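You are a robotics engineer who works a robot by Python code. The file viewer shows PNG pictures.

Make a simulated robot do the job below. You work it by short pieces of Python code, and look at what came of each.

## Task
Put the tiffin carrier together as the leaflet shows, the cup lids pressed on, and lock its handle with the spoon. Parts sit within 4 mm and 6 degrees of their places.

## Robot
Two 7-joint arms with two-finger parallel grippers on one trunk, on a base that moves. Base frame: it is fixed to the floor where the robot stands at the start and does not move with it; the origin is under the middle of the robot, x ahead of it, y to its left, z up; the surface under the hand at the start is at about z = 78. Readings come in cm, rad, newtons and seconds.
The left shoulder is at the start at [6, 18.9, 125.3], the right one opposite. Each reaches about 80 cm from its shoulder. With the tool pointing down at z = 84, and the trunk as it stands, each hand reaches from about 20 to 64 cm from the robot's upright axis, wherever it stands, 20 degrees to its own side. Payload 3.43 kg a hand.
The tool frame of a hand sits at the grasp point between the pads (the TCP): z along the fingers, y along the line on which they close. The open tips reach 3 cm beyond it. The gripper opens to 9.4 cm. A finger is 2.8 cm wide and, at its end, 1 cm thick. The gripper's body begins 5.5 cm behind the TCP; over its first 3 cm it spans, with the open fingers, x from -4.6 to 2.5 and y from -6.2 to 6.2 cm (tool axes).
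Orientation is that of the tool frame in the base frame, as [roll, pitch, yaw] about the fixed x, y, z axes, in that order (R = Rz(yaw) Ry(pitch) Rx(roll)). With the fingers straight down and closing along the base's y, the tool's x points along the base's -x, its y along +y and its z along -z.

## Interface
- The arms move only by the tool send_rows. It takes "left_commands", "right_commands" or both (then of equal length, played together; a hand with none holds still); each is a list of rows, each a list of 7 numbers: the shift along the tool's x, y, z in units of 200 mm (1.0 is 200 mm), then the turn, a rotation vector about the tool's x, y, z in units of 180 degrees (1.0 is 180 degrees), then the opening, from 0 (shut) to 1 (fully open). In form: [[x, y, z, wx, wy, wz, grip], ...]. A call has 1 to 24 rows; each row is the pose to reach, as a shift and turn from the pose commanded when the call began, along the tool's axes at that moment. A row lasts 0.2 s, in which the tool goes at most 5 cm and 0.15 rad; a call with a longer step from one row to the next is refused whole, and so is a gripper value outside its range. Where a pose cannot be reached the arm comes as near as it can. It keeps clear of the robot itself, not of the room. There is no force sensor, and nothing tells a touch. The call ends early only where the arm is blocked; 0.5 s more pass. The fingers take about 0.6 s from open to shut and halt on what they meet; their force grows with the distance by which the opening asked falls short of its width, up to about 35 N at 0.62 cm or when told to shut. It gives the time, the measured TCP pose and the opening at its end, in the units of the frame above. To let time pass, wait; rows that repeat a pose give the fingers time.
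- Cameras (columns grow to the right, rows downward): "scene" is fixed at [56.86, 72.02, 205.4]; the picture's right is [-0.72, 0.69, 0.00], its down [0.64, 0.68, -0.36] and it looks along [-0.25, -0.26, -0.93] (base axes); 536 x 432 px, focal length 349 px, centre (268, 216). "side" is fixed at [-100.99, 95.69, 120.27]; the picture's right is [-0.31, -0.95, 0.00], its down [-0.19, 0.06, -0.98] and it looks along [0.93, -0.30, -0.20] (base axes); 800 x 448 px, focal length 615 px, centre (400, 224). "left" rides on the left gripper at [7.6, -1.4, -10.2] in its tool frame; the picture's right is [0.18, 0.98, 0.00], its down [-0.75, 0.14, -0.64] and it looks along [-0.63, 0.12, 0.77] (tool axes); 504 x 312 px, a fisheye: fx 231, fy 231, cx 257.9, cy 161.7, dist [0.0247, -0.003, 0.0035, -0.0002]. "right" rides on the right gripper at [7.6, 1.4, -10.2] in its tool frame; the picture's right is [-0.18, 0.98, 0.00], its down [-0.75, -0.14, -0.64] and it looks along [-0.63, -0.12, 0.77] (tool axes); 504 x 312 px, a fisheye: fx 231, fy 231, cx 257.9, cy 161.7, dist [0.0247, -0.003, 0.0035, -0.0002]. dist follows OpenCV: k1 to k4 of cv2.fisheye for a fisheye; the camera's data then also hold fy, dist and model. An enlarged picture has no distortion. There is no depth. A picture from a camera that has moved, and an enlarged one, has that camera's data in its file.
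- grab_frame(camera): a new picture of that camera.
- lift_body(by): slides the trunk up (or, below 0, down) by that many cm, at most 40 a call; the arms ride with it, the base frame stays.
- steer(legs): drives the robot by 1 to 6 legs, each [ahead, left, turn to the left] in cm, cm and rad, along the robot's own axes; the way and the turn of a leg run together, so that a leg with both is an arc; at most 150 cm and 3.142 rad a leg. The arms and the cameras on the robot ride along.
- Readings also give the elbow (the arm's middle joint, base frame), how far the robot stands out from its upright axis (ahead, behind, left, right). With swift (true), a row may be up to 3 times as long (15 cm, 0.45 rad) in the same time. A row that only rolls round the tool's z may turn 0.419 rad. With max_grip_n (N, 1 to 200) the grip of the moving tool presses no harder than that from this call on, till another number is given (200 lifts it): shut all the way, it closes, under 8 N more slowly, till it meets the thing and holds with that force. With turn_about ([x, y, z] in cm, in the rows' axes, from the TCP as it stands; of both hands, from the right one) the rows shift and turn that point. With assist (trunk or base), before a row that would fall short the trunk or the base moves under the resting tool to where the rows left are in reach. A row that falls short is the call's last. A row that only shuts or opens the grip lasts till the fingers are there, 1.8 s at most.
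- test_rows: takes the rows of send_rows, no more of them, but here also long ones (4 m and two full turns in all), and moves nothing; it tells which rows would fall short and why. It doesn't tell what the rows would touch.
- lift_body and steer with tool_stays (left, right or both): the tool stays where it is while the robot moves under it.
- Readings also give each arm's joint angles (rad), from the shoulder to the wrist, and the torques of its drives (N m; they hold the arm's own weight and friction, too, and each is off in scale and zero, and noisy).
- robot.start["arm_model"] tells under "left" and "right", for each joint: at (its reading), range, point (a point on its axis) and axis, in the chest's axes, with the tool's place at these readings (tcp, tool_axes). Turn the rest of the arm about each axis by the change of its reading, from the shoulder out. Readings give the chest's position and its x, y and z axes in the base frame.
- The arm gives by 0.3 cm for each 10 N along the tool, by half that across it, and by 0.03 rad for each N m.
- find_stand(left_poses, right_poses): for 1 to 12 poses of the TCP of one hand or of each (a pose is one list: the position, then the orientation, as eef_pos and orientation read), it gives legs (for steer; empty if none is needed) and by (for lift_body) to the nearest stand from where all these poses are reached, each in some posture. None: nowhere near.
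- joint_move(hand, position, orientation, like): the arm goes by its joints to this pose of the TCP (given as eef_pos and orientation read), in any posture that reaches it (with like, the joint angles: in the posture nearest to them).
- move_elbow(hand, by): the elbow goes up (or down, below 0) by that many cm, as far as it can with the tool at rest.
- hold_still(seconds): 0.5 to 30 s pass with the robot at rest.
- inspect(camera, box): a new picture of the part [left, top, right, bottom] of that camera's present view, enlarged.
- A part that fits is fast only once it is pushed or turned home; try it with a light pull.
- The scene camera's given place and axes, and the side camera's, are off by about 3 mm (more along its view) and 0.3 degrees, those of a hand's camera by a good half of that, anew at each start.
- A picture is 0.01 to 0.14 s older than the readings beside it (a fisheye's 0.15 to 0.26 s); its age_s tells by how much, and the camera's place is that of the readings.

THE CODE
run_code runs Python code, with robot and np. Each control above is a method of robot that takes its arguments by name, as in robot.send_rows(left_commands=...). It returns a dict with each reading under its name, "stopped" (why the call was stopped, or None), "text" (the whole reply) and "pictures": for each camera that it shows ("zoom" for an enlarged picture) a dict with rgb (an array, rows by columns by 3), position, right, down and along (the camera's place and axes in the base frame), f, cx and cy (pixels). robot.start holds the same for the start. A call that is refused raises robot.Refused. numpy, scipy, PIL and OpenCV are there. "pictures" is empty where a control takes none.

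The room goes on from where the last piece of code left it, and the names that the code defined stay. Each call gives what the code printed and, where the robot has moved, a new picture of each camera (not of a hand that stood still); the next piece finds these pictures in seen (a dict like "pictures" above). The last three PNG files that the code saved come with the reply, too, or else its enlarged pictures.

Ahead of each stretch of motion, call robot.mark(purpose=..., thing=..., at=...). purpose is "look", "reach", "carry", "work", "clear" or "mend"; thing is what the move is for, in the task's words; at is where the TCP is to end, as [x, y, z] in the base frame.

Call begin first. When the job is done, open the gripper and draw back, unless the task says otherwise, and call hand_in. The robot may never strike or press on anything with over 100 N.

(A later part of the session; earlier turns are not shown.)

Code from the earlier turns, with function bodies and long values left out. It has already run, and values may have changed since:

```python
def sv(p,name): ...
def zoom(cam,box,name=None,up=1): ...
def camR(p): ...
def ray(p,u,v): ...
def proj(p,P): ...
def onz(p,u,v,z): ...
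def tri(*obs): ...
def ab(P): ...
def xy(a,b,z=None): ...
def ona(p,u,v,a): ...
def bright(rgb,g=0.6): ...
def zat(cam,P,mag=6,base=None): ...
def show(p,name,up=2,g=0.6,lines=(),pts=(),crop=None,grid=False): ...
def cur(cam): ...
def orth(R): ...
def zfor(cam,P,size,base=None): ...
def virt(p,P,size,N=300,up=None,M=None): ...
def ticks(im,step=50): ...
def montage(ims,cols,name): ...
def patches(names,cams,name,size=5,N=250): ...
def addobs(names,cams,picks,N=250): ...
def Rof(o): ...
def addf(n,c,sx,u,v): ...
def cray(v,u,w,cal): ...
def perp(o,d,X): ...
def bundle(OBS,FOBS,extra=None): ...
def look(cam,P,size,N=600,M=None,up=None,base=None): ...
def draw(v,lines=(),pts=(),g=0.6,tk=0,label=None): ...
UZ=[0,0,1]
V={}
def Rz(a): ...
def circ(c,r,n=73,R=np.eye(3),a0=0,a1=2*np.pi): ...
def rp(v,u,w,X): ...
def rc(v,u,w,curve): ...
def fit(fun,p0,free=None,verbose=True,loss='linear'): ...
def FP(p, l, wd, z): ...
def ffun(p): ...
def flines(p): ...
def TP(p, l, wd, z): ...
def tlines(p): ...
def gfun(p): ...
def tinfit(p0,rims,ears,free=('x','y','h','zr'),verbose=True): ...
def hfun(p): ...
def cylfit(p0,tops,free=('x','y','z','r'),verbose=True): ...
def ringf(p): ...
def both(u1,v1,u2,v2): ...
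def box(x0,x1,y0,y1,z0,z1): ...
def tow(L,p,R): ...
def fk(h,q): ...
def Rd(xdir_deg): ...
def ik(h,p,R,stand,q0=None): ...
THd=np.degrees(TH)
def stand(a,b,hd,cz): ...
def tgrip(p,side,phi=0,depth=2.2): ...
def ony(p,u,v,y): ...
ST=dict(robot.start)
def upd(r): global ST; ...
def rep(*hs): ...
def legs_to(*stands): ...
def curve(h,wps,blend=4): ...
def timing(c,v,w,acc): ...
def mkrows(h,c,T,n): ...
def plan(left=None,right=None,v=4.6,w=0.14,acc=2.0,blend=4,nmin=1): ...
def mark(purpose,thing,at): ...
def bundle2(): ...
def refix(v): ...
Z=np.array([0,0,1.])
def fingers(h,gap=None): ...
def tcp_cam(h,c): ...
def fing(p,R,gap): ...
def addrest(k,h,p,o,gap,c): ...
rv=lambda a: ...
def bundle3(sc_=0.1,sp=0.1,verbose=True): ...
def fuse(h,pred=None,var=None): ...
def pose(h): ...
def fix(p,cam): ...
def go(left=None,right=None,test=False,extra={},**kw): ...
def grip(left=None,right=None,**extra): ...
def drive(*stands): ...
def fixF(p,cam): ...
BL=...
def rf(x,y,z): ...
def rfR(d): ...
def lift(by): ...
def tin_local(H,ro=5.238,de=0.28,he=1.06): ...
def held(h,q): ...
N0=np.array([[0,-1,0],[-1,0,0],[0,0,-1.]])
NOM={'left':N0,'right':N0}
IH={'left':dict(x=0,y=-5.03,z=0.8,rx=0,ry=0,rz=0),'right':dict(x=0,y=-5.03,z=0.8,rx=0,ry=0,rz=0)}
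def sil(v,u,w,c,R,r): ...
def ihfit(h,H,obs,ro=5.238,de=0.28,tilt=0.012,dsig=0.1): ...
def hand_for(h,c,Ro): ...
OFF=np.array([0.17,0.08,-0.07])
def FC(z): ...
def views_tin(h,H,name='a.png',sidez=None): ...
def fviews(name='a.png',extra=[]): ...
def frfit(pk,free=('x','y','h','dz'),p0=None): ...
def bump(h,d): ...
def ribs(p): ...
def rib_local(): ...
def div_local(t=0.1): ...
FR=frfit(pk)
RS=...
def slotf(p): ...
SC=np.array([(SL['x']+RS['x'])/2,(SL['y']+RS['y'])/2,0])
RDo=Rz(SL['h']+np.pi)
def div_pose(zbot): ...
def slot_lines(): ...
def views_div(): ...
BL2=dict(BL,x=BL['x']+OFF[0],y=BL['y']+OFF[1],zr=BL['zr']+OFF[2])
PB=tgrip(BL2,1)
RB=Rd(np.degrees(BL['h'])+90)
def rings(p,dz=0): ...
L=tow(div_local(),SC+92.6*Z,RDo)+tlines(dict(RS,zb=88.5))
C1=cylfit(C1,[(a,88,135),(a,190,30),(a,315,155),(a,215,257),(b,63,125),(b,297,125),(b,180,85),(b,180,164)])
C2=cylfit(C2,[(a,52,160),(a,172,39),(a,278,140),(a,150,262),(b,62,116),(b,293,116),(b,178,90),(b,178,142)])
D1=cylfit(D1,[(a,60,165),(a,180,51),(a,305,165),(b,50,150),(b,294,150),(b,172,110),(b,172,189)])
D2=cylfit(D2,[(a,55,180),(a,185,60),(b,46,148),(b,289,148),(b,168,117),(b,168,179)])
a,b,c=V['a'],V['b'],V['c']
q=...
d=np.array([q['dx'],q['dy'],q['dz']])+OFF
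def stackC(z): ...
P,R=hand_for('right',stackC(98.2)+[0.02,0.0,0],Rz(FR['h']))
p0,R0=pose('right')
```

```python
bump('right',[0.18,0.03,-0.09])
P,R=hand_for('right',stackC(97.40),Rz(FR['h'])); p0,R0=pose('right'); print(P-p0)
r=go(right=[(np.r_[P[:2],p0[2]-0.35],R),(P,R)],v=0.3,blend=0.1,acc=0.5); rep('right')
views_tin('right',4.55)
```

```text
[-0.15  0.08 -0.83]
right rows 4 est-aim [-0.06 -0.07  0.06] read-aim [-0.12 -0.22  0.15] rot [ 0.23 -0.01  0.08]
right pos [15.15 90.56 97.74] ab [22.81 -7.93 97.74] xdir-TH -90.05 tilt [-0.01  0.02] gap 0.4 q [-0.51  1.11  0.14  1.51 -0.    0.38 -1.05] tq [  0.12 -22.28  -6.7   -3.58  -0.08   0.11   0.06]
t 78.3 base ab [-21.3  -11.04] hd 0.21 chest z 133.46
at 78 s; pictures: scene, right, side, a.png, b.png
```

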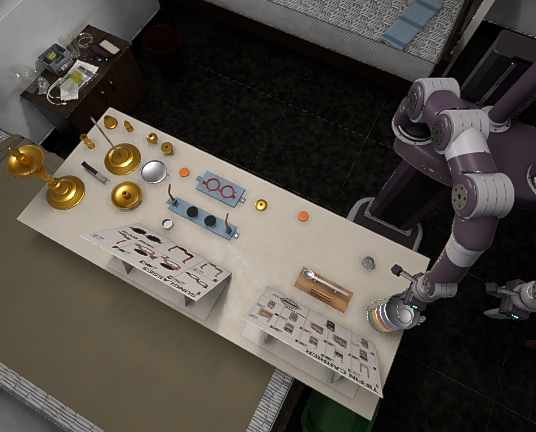

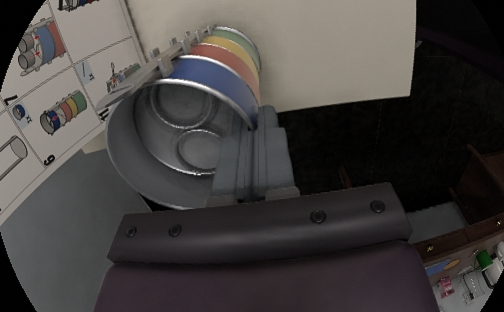

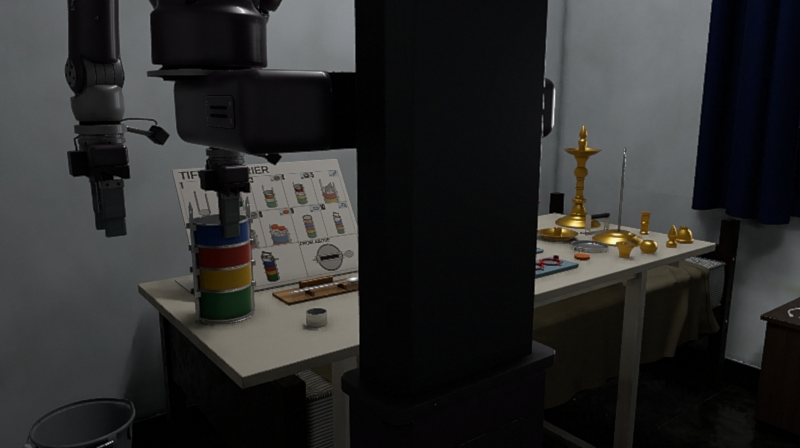

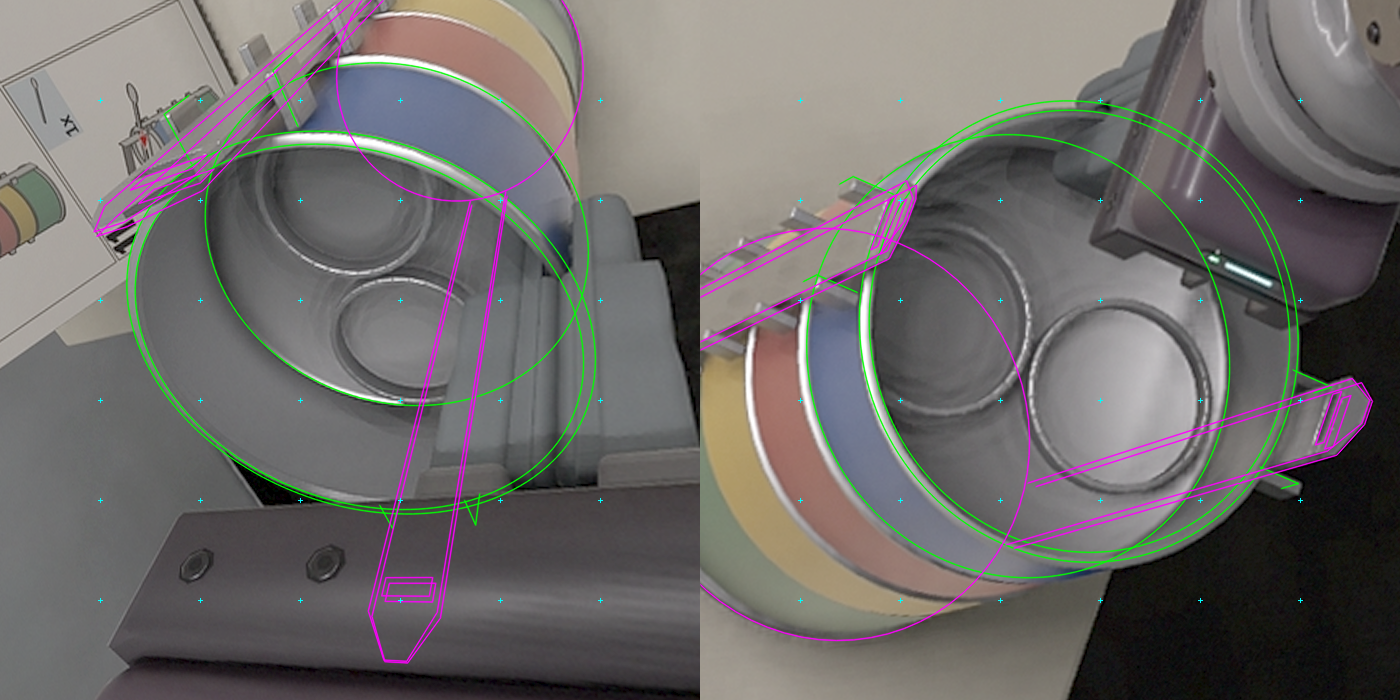

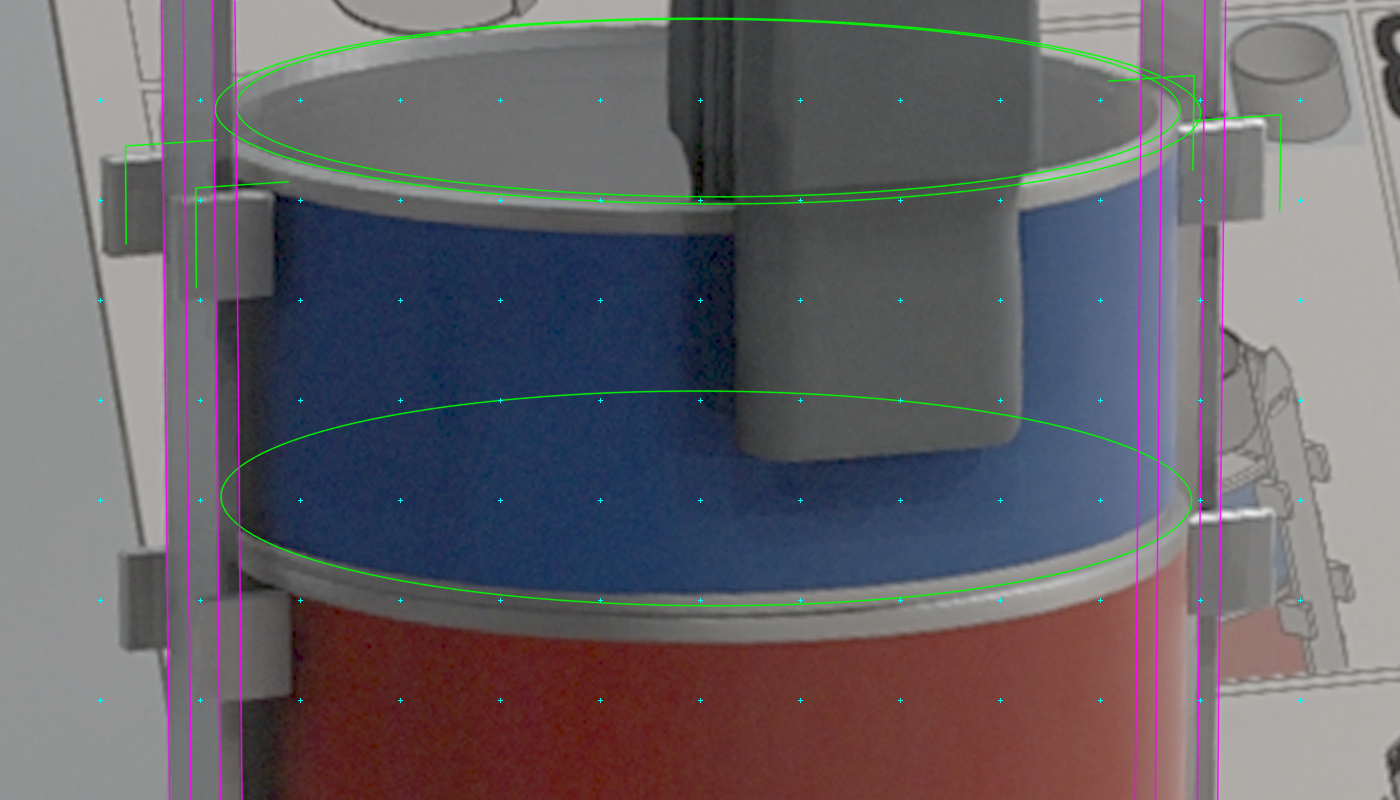

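```python
p0,R0=pose('right')
mark('clear','blue tin',p0+4.5*Z)
r=grip(right=2.0); p0,R0=pose('right')
CG=1.3
PC=np.array([C1['x'],C1['y'],C1['z']])+OFF+(3-CG)*Z; RC=Rd(np.degrees(FR['h'])-90)
mark('reach','cup',PC)
r=go(right=[(p0+4.3*Z,R0),(xy(14,-12,101.5),R0,4.0),(PC+9*Z,RC,5.6),(PC+2.6*Z,RC)],blend=[1.5,4,4],v=[2.0,4.6,4.6,2.0]); rep('right')
def cup_local(): return [circ([0,0,0],2.0,97),circ([0,0,0],1.85,97),circ([0,0,-2.45],2.0,97)]
cc=np.array([C1['x'],C1['y'],C1['z']])+OFF
V['a']=look('right',cc-Z,9,700)
V['rb']=look('scene',[FR['x'],FR['y'],96],14,700); V['rc']=look('side',[FR['x'],FR['y'],95],14,700,up=UZ)
montage([draw(V['a'],tow(cup_local(),cc,np.eye(3))+fingers('right'),tk=100),draw(V['rb'],tk=100),draw(V['rc'],tk=100)],2,'a.png')
fviews('b.png')
```

```text
right rows 12 est-aim [-0.06 -0.08  0.09] read-aim [-0.1  -0.18  0.19] rot [-0.02  0.06  0.02]
right pos [ 9.01 75.87 84.95] ab [ 12.36 -19.93  84.95] xdir-TH -89.82 tilt [-0.06 -0.02] gap 5.6 q [-0.33  1.3   0.36  1.66 -0.   -0.18 -1.23] tq [ -0.32 -19.28  -3.8   -0.26   0.08   0.04  -0.03]
t 81.6 base ab [-21.3  -11.04] hd 0.21 chest z 133.57
at 82 s; pictures: scene, right, side, a.png, b.png
```

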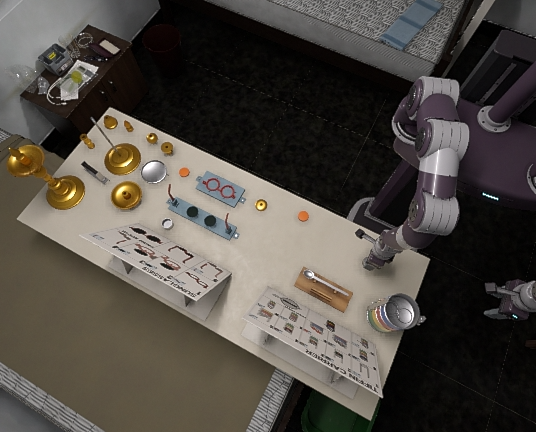

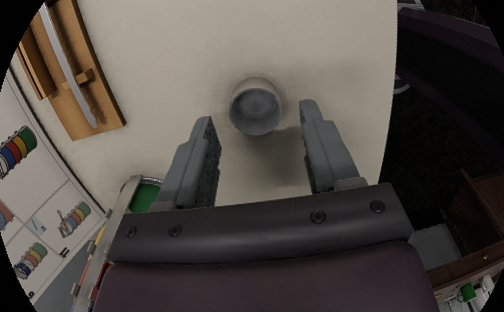

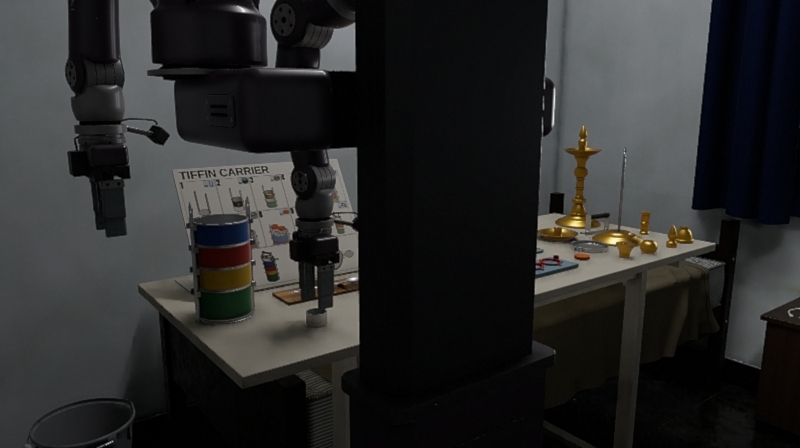

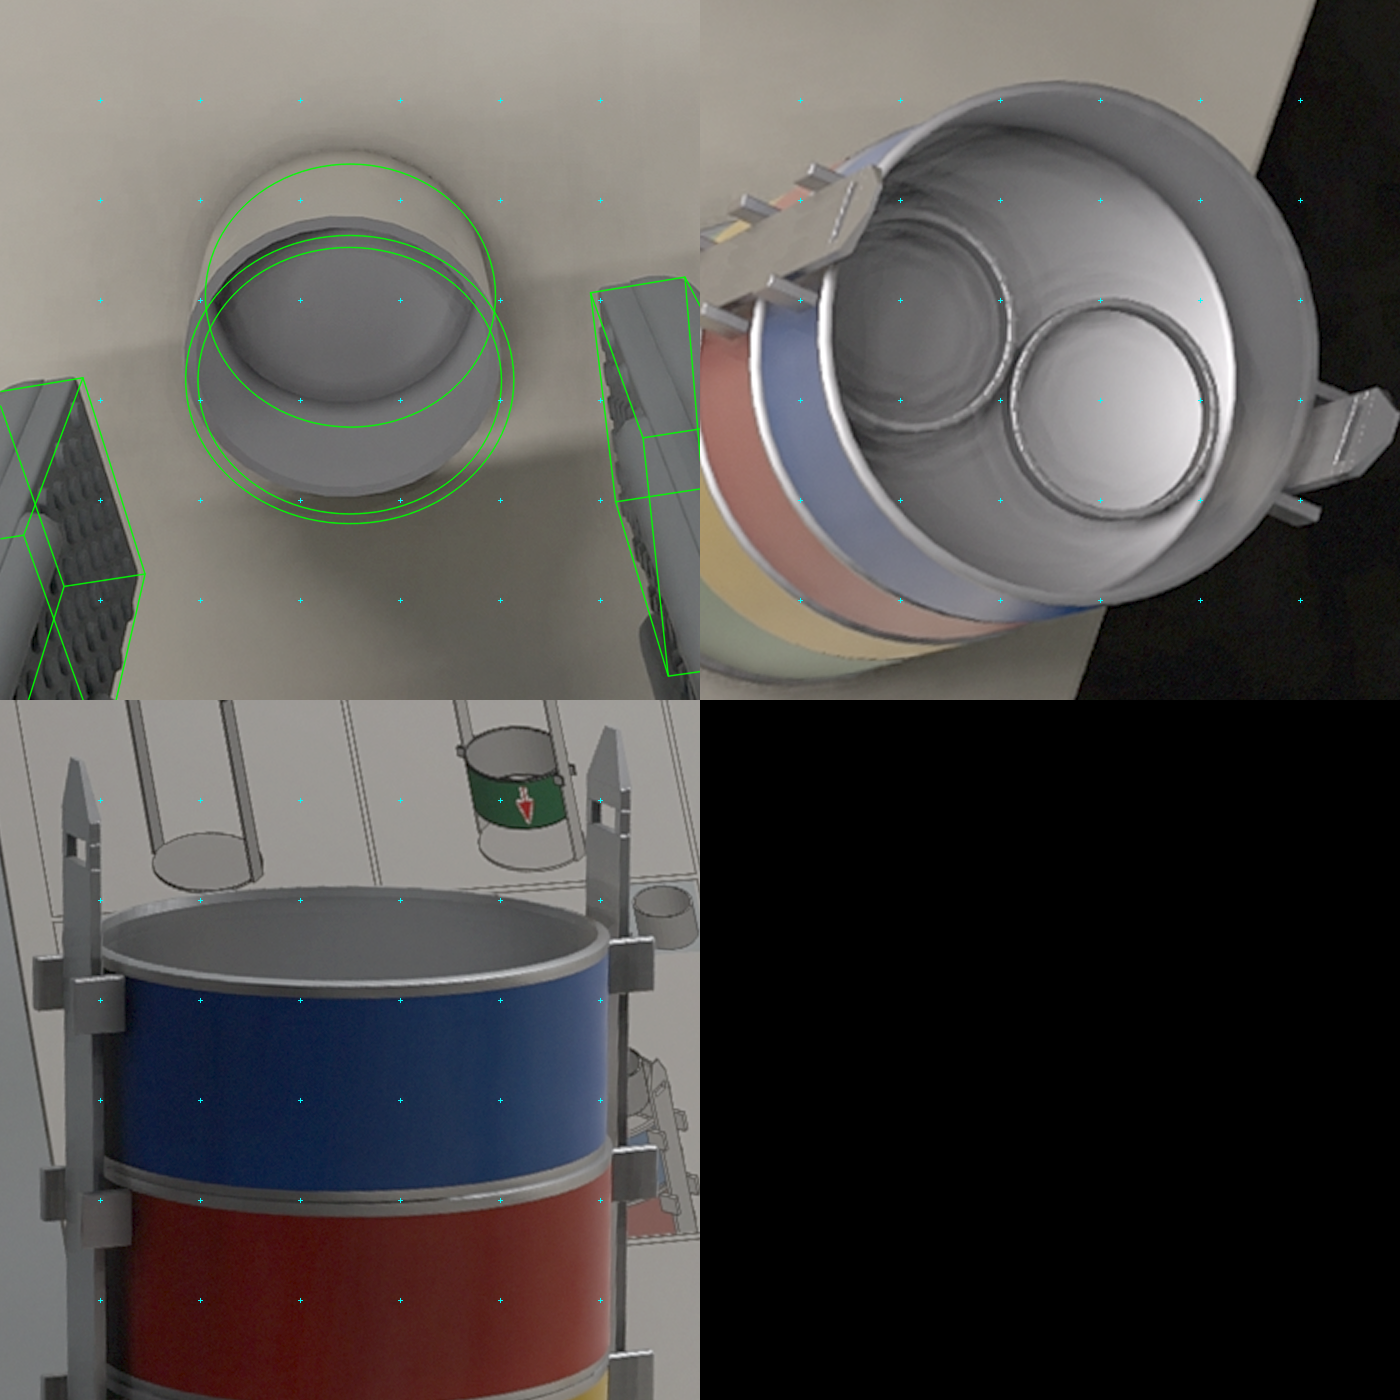

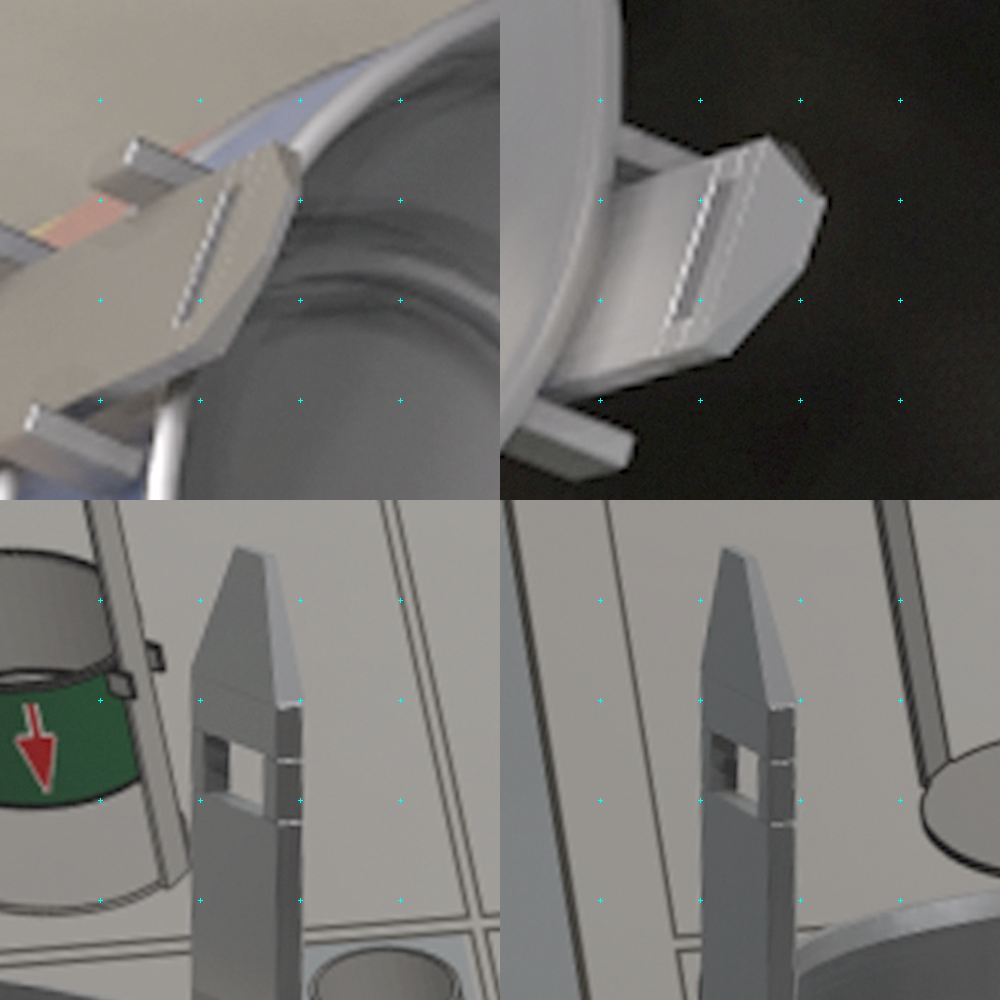

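```python
old=V['a']; V['a']=look('right',cc-Z,9,700)
print(np.abs(old['rgb'].astype(int)-V['a']['rgb']).mean())
a=V['a']
for v in (old,):
    q=cylfit(dict(x=cc[0],y=cc[1],z=cc[2],r=2.0),[(v,184,355),(v,502,355),(v,343,216),(v,343,496)],free=('x','y','z')); print(np.array([q['x'],q['y'],q['z']])-cc)
p,R=pose('right'); V['c']=look('side',p+[0,0,-3],9,700,up=UZ)
montage([draw(V['a'],tow(cup_local(),cc,np.eye(3))+fingers('right'),tk=100),draw(V['c'],[l-OFF for l in tow(cup_local(),cc,np.eye(3))+fingers('right')],tk=100)],2,'a.png')
print(ST['right_eef_pos'],tcp_cam('right',cur('right'))[0],p)
```

```text
2.619813605442177
{'x': 9.143, 'y': 75.979, 'z': 79.911, 'r': 2.0} rms 0.006 max 0.006
[ 12.52 -19.87]
[ 0.08  0.02 -0.64]
[8.96, 75.77, 85.04] [ 8.97 75.86 84.99] [ 9.01 75.87 84.95]
at 82 s; pictures: a.png
```

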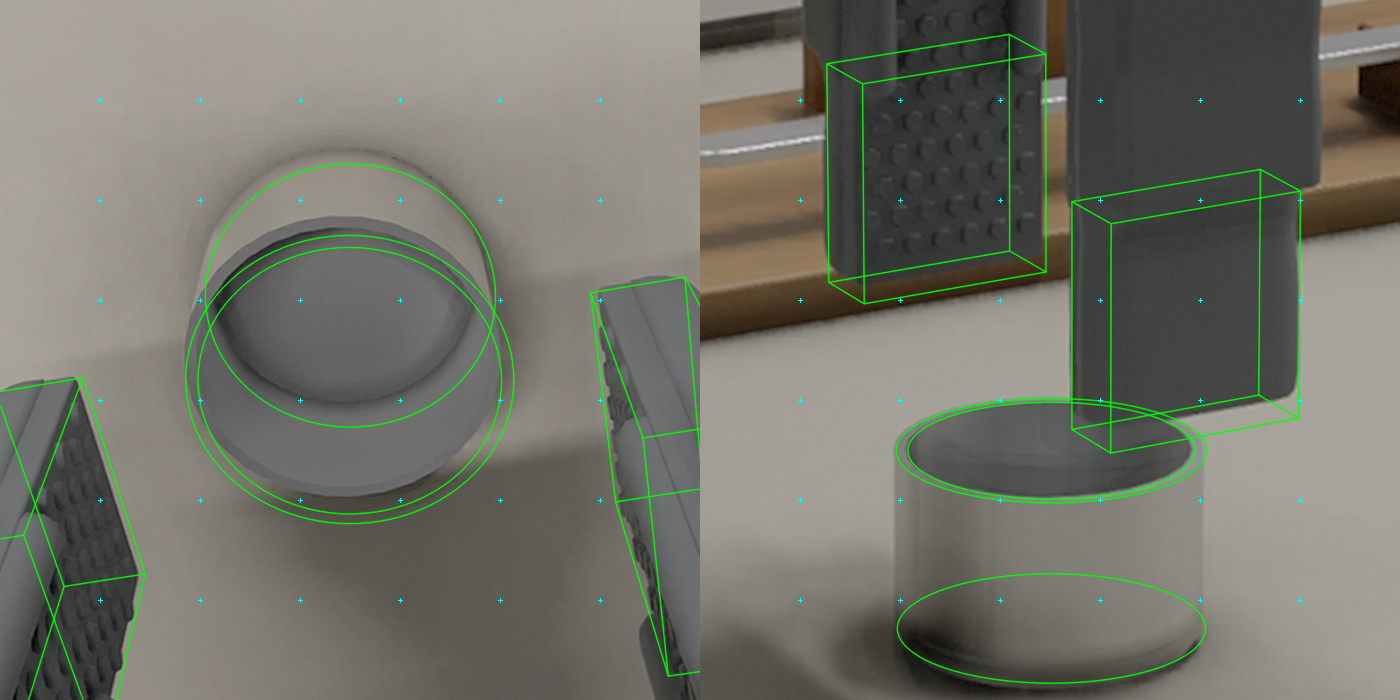

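```python
r=upd(robot.hold_still(seconds=0.5)); print(ST['right_eef_pos'],tcp_cam('right',cur('right'))[0],ST['time_s'],ST['right_joint angles'],ST['chest position'])
V['a']=look('right',cc-Z,9,700); V['c']=look('side',p+[0,0,-3],9,700,up=UZ)
montage([draw(V['a'],tow(cup_local(),cc,np.eye(3))+fingers('right'),tk=100),draw(V['c'],[l-OFF for l in tow(cup_local(),cc,np.eye(3))+fingers('right')],tk=100)],2,'a.png')
```

```text
[8.94, 75.78, 85.01] [ 8.95 75.85 84.96] 82.1 [-0.333, 1.304, 0.361, 1.662, -0.003, -0.187, -1.232] [-25.77, 73.96, 133.57]
at 82 s; pictures: scene, side, a.png
```

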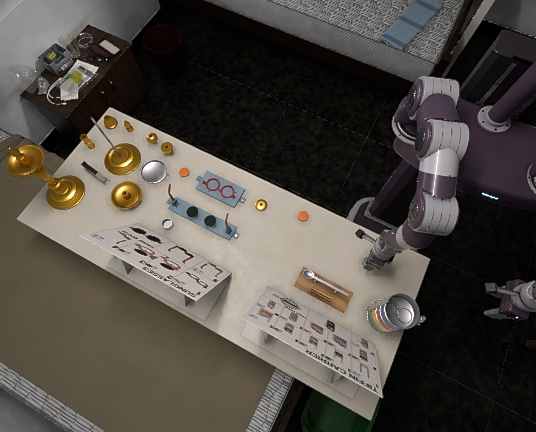

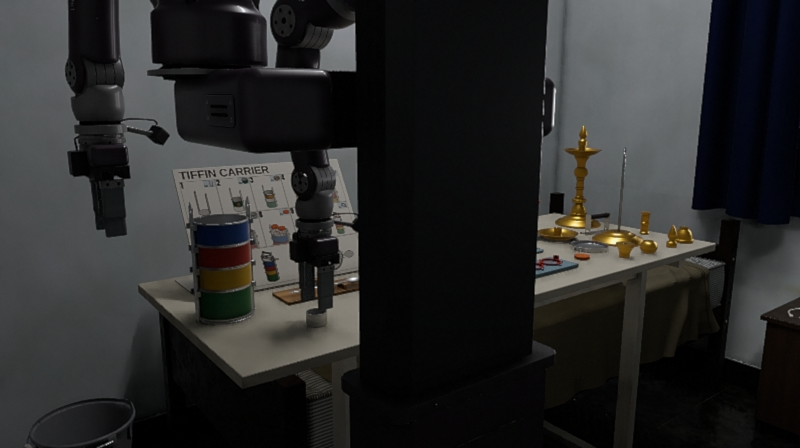

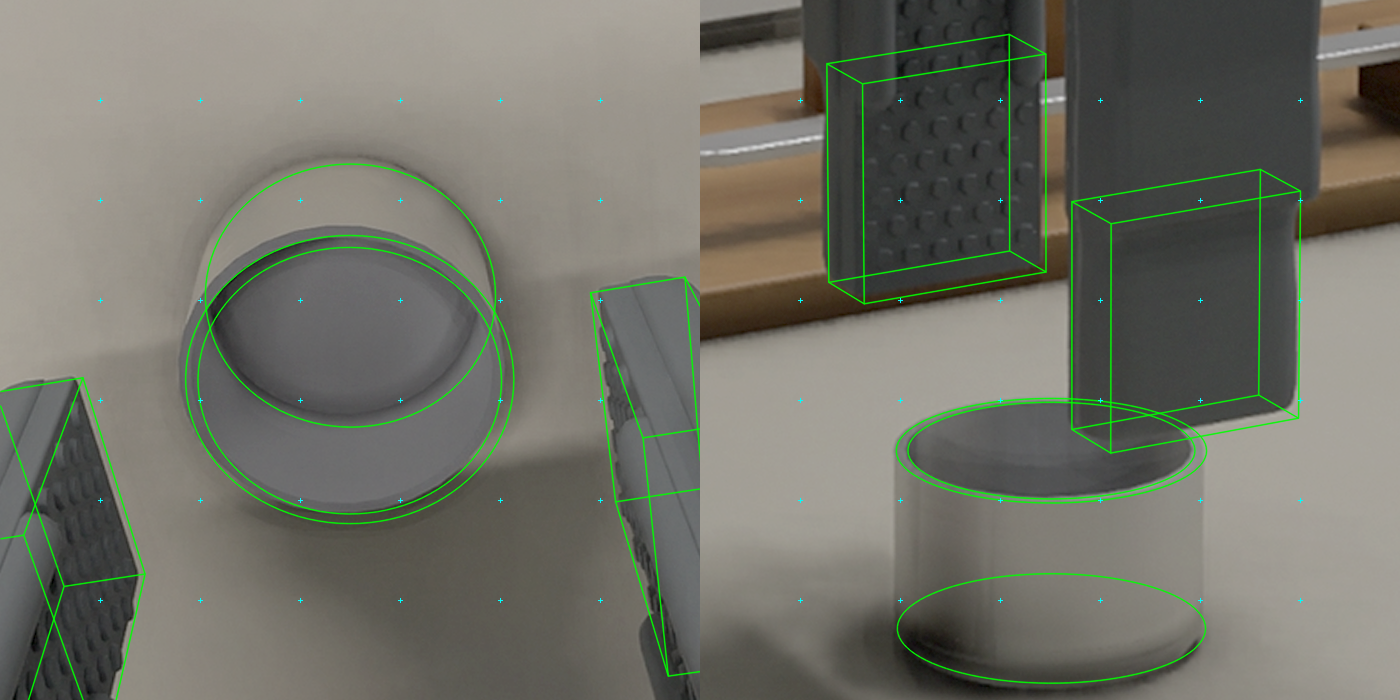

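```python
def settle():
    upd(robot.hold_still(seconds=0.5))
v=V['a']; q=cylfit(dict(x=cc[0],y=cc[1],z=cc[2],r=1.985),[(v,179,368),(v,504,368),(v,342,226),(v,342,511)],free=('x','y','z')); cq=np.array([q['x'],q['y'],q['z']]); print(cq-cc)
pk={'uRs':[(274,141),(224,352),(231,186),(178,324)],'uLs':[(768,135),(731,356)],'uRd':[(191,668),(277,707),(302,705),(203,728),(264,751),(203,790),(264,813)],'uLd':[(701,668),(769,708),(795,706),(709,725),(758,748),(709,788),(758,812)]}
FR=frfit(pk)
a,b=V['rb'],V['rc']
BS=tinfit(dict(RS,zr=97.37),[(a,118,320),(a,358,81),(a,618,345),(a,385,605),(a,200,526),(a,520,148),(b,609,237),(b,350,185),(b,350,288)],[(a,119,165,-1,-1),(a,75,279,-1,1),(a,619,514,1,1),(b,37,258,1,1),(b,76,280,1,-1),(b,654,238,-1,-1)])
RL=cylfit(dict(x=19,y=94,z=BS['zr']-3.62,r=2.2),[(a,311,405),(a,410,304),(a,515,415),(a,420,517)],free=('x','y','r'))
RRt=cylfit(dict(x=20.4,y=89.8,z=BS['zr']-3.62,r=2.2),[(a,311,325),(a,215,215),(a,220,430),(a,290,258)],free=('x','y','r'))
print('by tin',ab(TP(BS,2.336,0,0)),ab(TP(BS,-2.336,0,0)))
PC=np.r_[cq[:2],cc[2]-0.08]+(3-CG)*Z+0.55*RC[:,0]
r=go(right=[(PC,RC,4.9)],v=1.2); r=grip(right=0); print(ST['right_finger_gap'])
NOM['right']=np.diag([1.,-1,-1]); IH['right']=dict(x=-0.55,y=0,z=3-CG,rx=0,ry=0,rz=0)
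RCo=Rz(np.radians(np.degrees(FR['h'])-90))
ringL=TP(BS,2.336,0,0); FLOOR=BS['zr']-4.05
P,R=hand_for('right',ringL+OFF+(FLOOR+2.6+1.0)*Z,RCo); p0,R0=pose('right')
if 3.5<ST['right_finger_gap']<4.2:
    mark('carry','cup',P-Z)
    r=go(right=[(xy(14,-18,106.5),R),(np.r_[P[:2],106.5],R),(P+1.2*Z,R),(P,R)],blend=[7,2.5,0],v=[4.6,4.6,2.2,0.7]); settle(); rep('right')
def ring_lines(): return [circ(TP(BS,s*2.336,0,BS['zr']-3.62),2.2) for s in(-1,1)]+[circ(TP(BS,0,0,BS['zr']),5.02)]
def views_small(h,local,lines,tgt):
    c,Ro=held(h,IH[h]); L=tow(local,c,Ro); M=(255,0,255)
    V['a']=look(h,c-1.2*Z,9,700); V['b']=look('scene',c-1.2*Z,12,700); V['c']=look('side',c-OFF,12,700,up=UZ)
    Lf=[l-OFF for l in L]+[(l,M) for l in lines]
    montage([draw(V['a'],L+[(l+OFF,M) for l in lines],tk=100),draw(V['b'],Lf,tk=100),draw(V['c'],Lf+[l-OFF for l in fingers(h)],tk=100,g=0.45),draw(V['a'])],2,'a.png')
    print('object - target',c-OFF-tgt)
views_small('right',cup_local(),ring_lines(),ringL+(FLOOR+2.6)*Z)
```

```text
{'x': 9.17, 'y': 75.887, 'z': 80.426, 'r': 1.985} rms 0.005 max 0.006
[ 12.52 -19.97]
[ 0.11 -0.07 -0.13]
{'x': 19.711, 'y': 91.985, 'h': 0.323, 'si': 5.46, 't': 0.24, 'hw': 0.883, 'zs': 100.103, 'z0': 99.185, 'z1': 99.692, 'hh': 0.622, 'zt': 101.204, 'tw': 0.28, 'ti': 0.17, 'to': 0.0, 'zd': 78.271, 'zb': 78.021, 'rd': 5.387, 'dz': 0.001} rms 0.018 max 0.071
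frame ab [27.59 -8.01] 18.482429194093253
{'x': 19.697, 'y': 92.021, 'h': 0.323, 'zr': 97.368, 'ro': 5.238, 'de': 0.281, 'le': 6.114, 'we': 1.205, 'he': 1.058, 'zb': 78.0} rms 0.036 max 0.095
h deg 18.512191654763733 ab [27.59 -7.97]
{'x': 19.0, 'y': 94.226, 'z': 93.748, 'r': 2.209} rms 0.013 max 0.014
[27.62 -5.66]
{'x': 20.508, 'y': 89.772, 'z': 93.748, 'r': 2.209} rms 0.013 max 0.02
[ 27.65 -10.36]
by tin [27.58 -5.64  0.  ] [ 27.6  -10.31   0.  ]
right rows 3 est-aim [ 0.01 -0.07  0.07] read-aim [ 0.04 -0.19  0.11] rot [-0.15  0.21 -0.01]
3.78
right rows 16 est-aim [-0.    0.08 -0.05] read-aim [ 0.06  0.12 -0.1 ] rot [0.   0.11 0.06]
right pos [19.3  93.87 98.5 ] ab [27.79 -6.09 98.5 ] xdir-TH -89.81 tilt [-0.11  0.  ] gap 3.78 q [-0.49  1.24  0.06  1.26  0.    0.59 -1.07] tq [ -0.25 -24.18  -7.45  -4.82  -0.01   0.11  -0.04]
t 89.0 base ab [-21.3  -11.04] hd 0.21 chest z 133.62
object - target [-0.01  0.08  0.95]
at 89 s; pictures: scene, right, side, a.png
```

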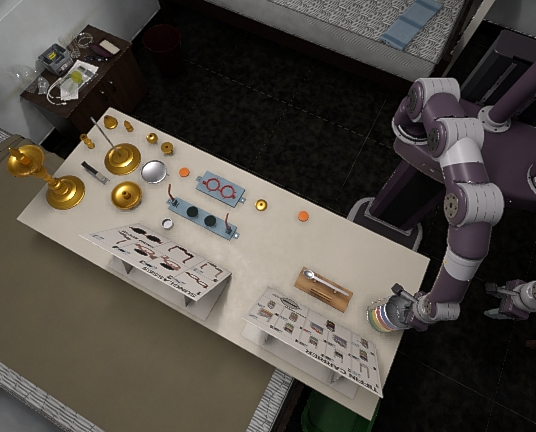

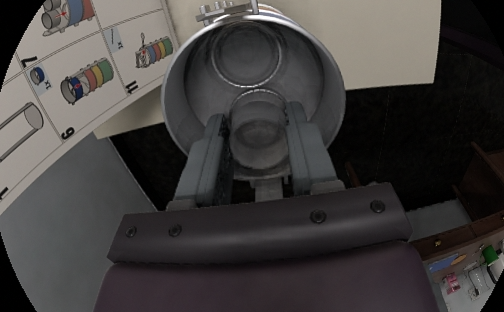

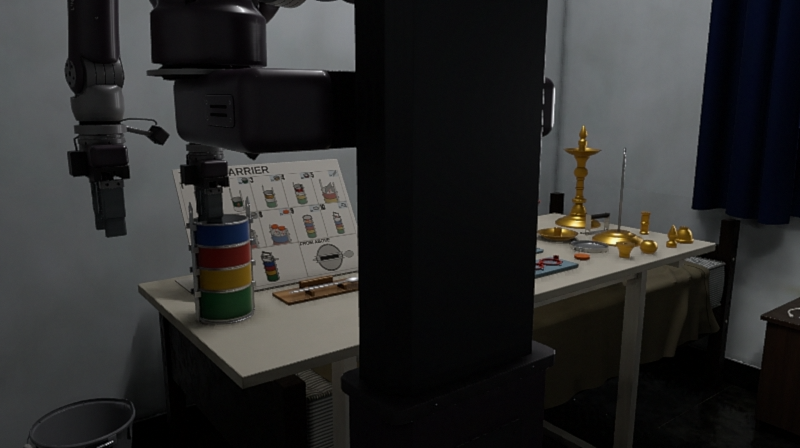

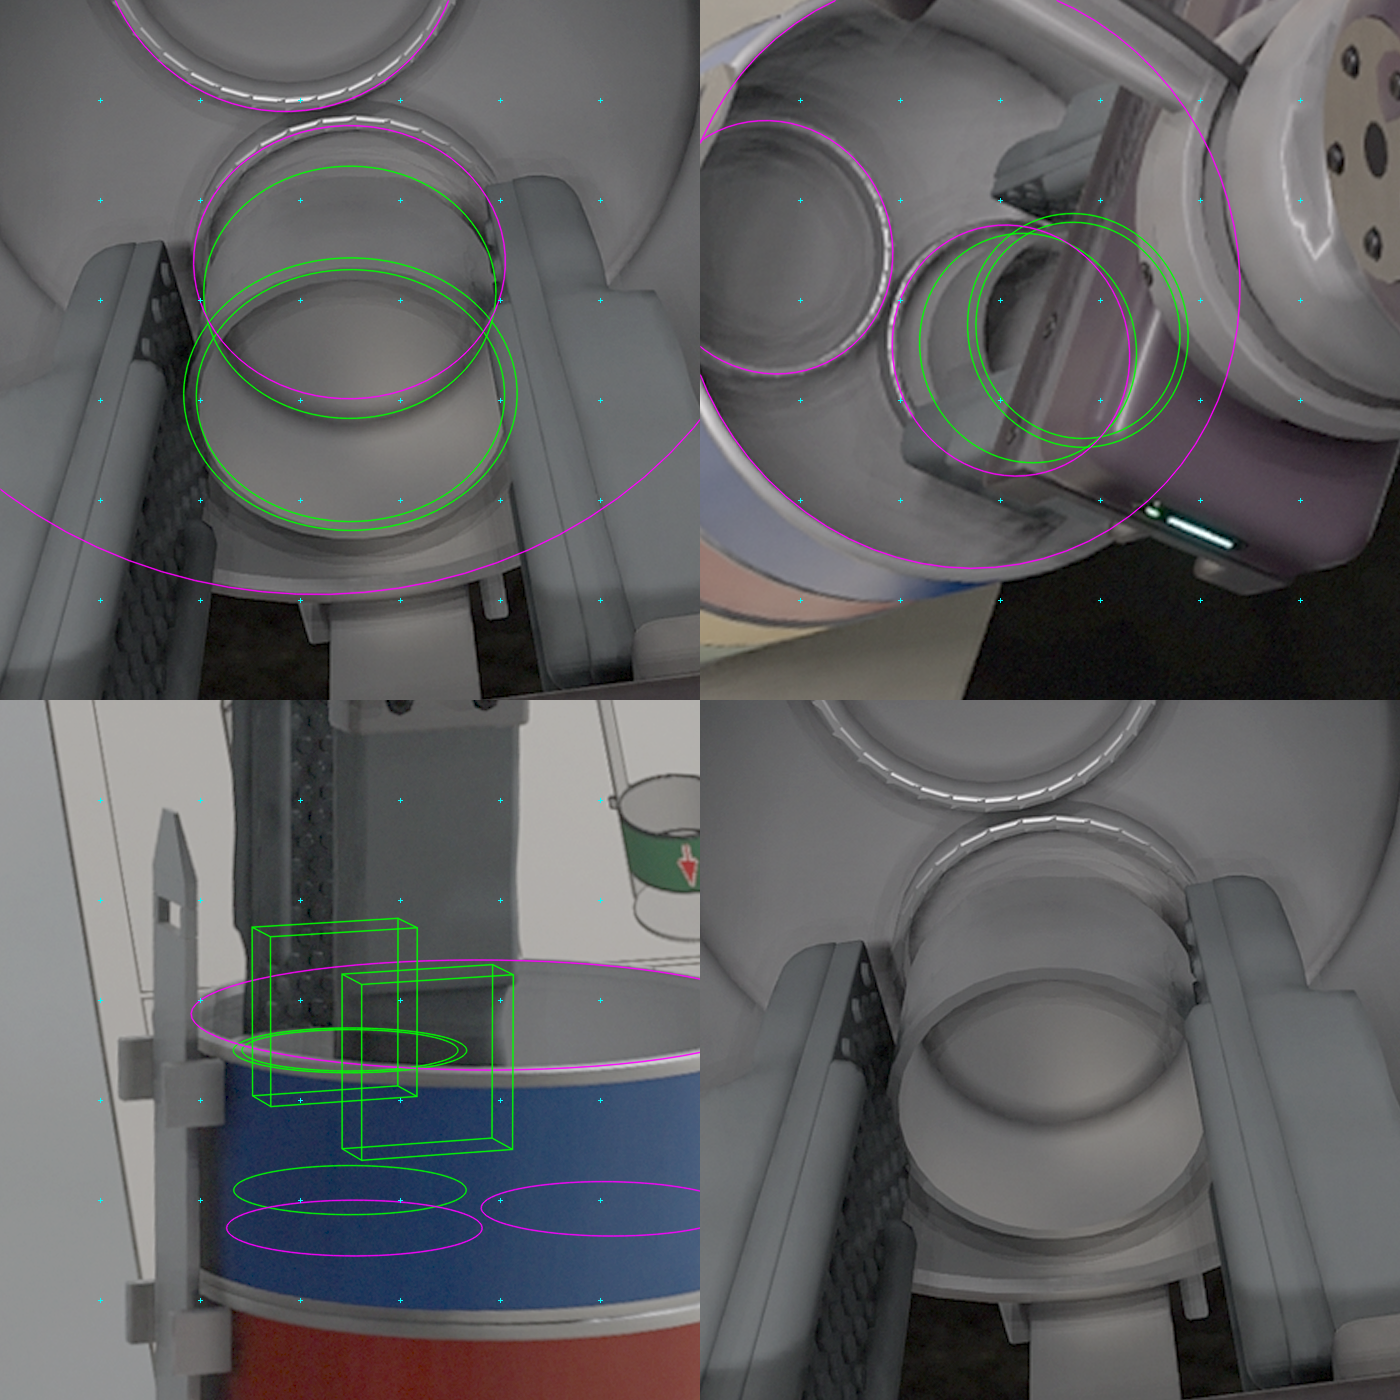

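```python
a,b,c=V['a'],V['b'],V['c']
def shifted(v,d): return dict(v,position=v['position']+d)
def cupf(q):
    d=np.array([q['dx'],q['dy'],q['dz']]); p,R=pose('right'); cc_=p+R@[q['x'],q['y'],q['z']]; a2=shifted(a,d)
    r=[rc(a,u,w,circ(cc_,1.985,145)) for u,w in[(352,267),(352,538),(186,405)]]+[rc(a,350,176,circ(cc_-2.4*Z,1.985,145))]
    r+=[rc(a2,u,w,circ(TP(BS,s*2.336,0,BS['zr']-3.62)+OFF,2.209,145)) for u,w,s in[(353,119,1),(260,145,1),(440,145,1),(290,101,-1),(135,33,-1),(440,30,-1)]]
    r+=[rc(b,276,330,circ(cc_+d-OFF,1.985,145)),rc(b,227,340,circ(cc_+d-OFF-2.4*Z,1.985,145))]
    return r+[0.03*q['dx']/0.1,0.03*q['dy']/0.1,0.03*q['dz']/0.1,0.03*q['y']/0.03,0.03*(q['z']-1.7)/0.1]
q=fit(cupf,dict(x=-0.55,y=0,z=1.7,dx=0,dy=0,dz=0))
IH['right'].update(x=q['x'],y=q['y'],z=q['z']); bump('right',[q['dx'],q['dy'],q['dz']])
P,R=hand_for('right',ringL+OFF+(FLOOR+2.6+0.55)*Z,RCo); p0,R0=pose('right'); print(P-p0)
r=go(right=[(P,R)],v=0.2,acc=0.3); settle()
views_small('right',cup_local(),ring_lines(),ringL+(FLOOR+2.6)*Z)
```

```text
{'x': -0.629, 'y': 0.001, 'z': 1.638, 'dx': 0.029, 'dy': 0.088, 'dz': -0.045} rms 0.031 max 0.078
[ 0.   -0.24 -0.42]
right rows 4 est-aim [ 0.02 -0.01  0.02] read-aim [ 0.07 -0.06  0.09] rot [-0.04  0.1   0.07]
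object - target [ 0.01 -0.02  0.57]
at 90 s; pictures: scene, right, side, a.png
```

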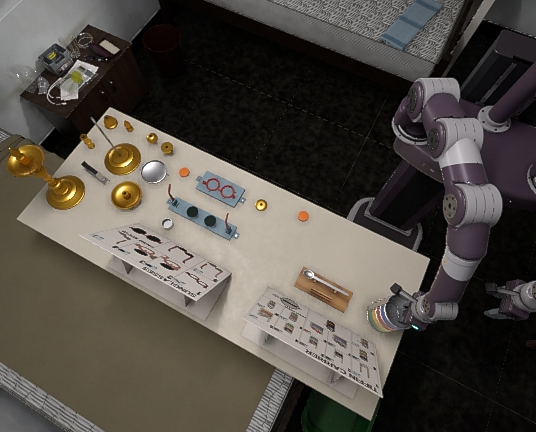

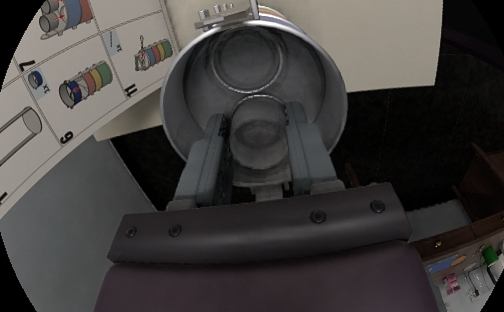

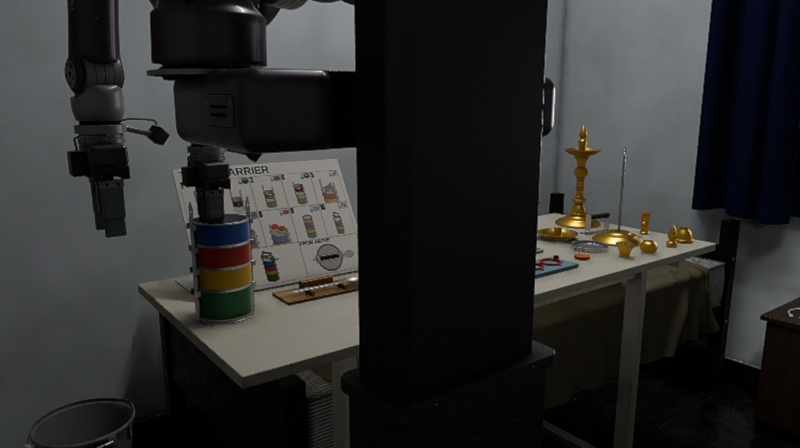

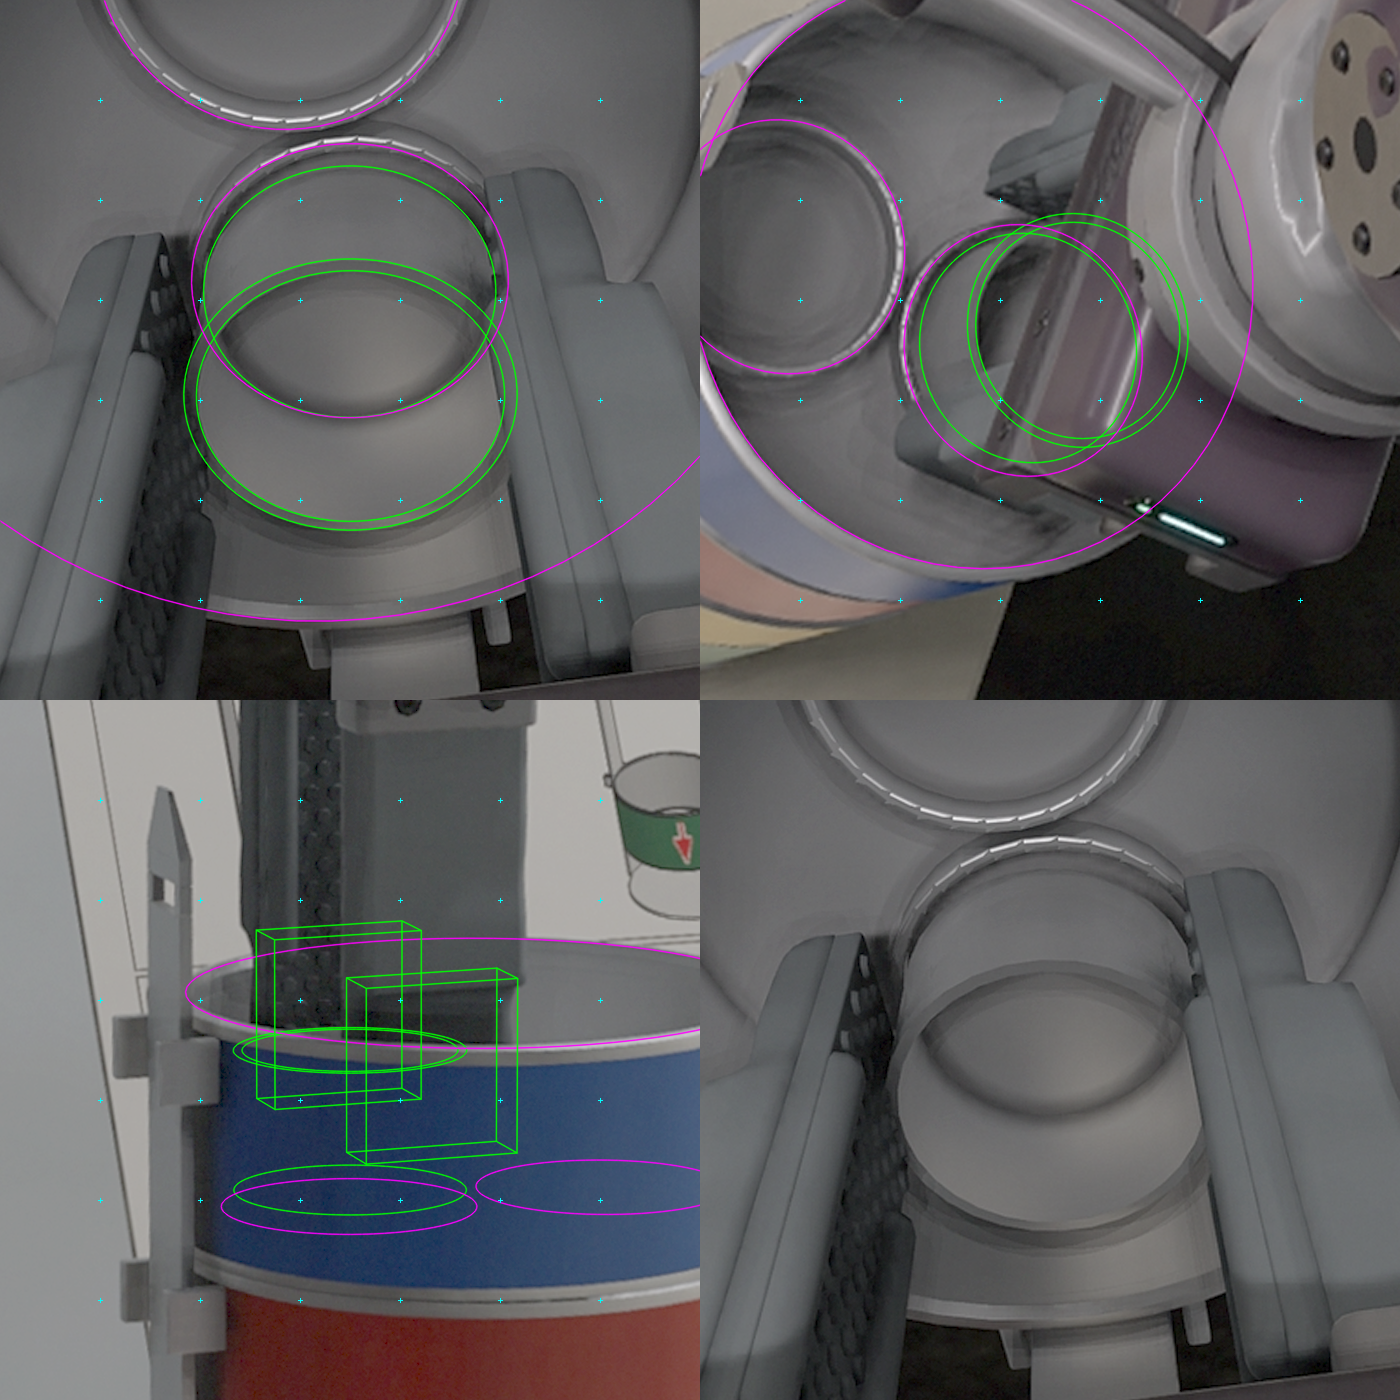

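```python
p0,R0=pose('right')
r=go(right=[(p0-0.56*Z,R0)],v=0.25,acc=0.3)
mark('clear','cup',xy(14,-28,104))
r=grip(right=4.5); rep('right')
views_small('right',cup_local(),ring_lines(),ringL+(FLOOR+2.6)*Z)
```

```text
right rows 4 est-aim [-0.   -0.01  0.02] read-aim [ 0.1  -0.05  0.06] rot [-0.01  0.01 -0.03]
right pos [19.36 93.71 97.51] ab [27.8  -6.27 97.51] xdir-TH -89.80 tilt [-0.12 -0.13] gap 4.46 q [-0.49  1.26  0.07  1.24  0.    0.58 -1.08] tq [ -0.14 -23.93  -7.44  -4.74  -0.01   0.1   -0.04]
t 92.3 base ab [-21.3  -11.04] hd 0.21 chest z 133.62
object - target [ 0.03 -0.02  0.03]
at 92 s; pictures: scene, right, side, a.png
```

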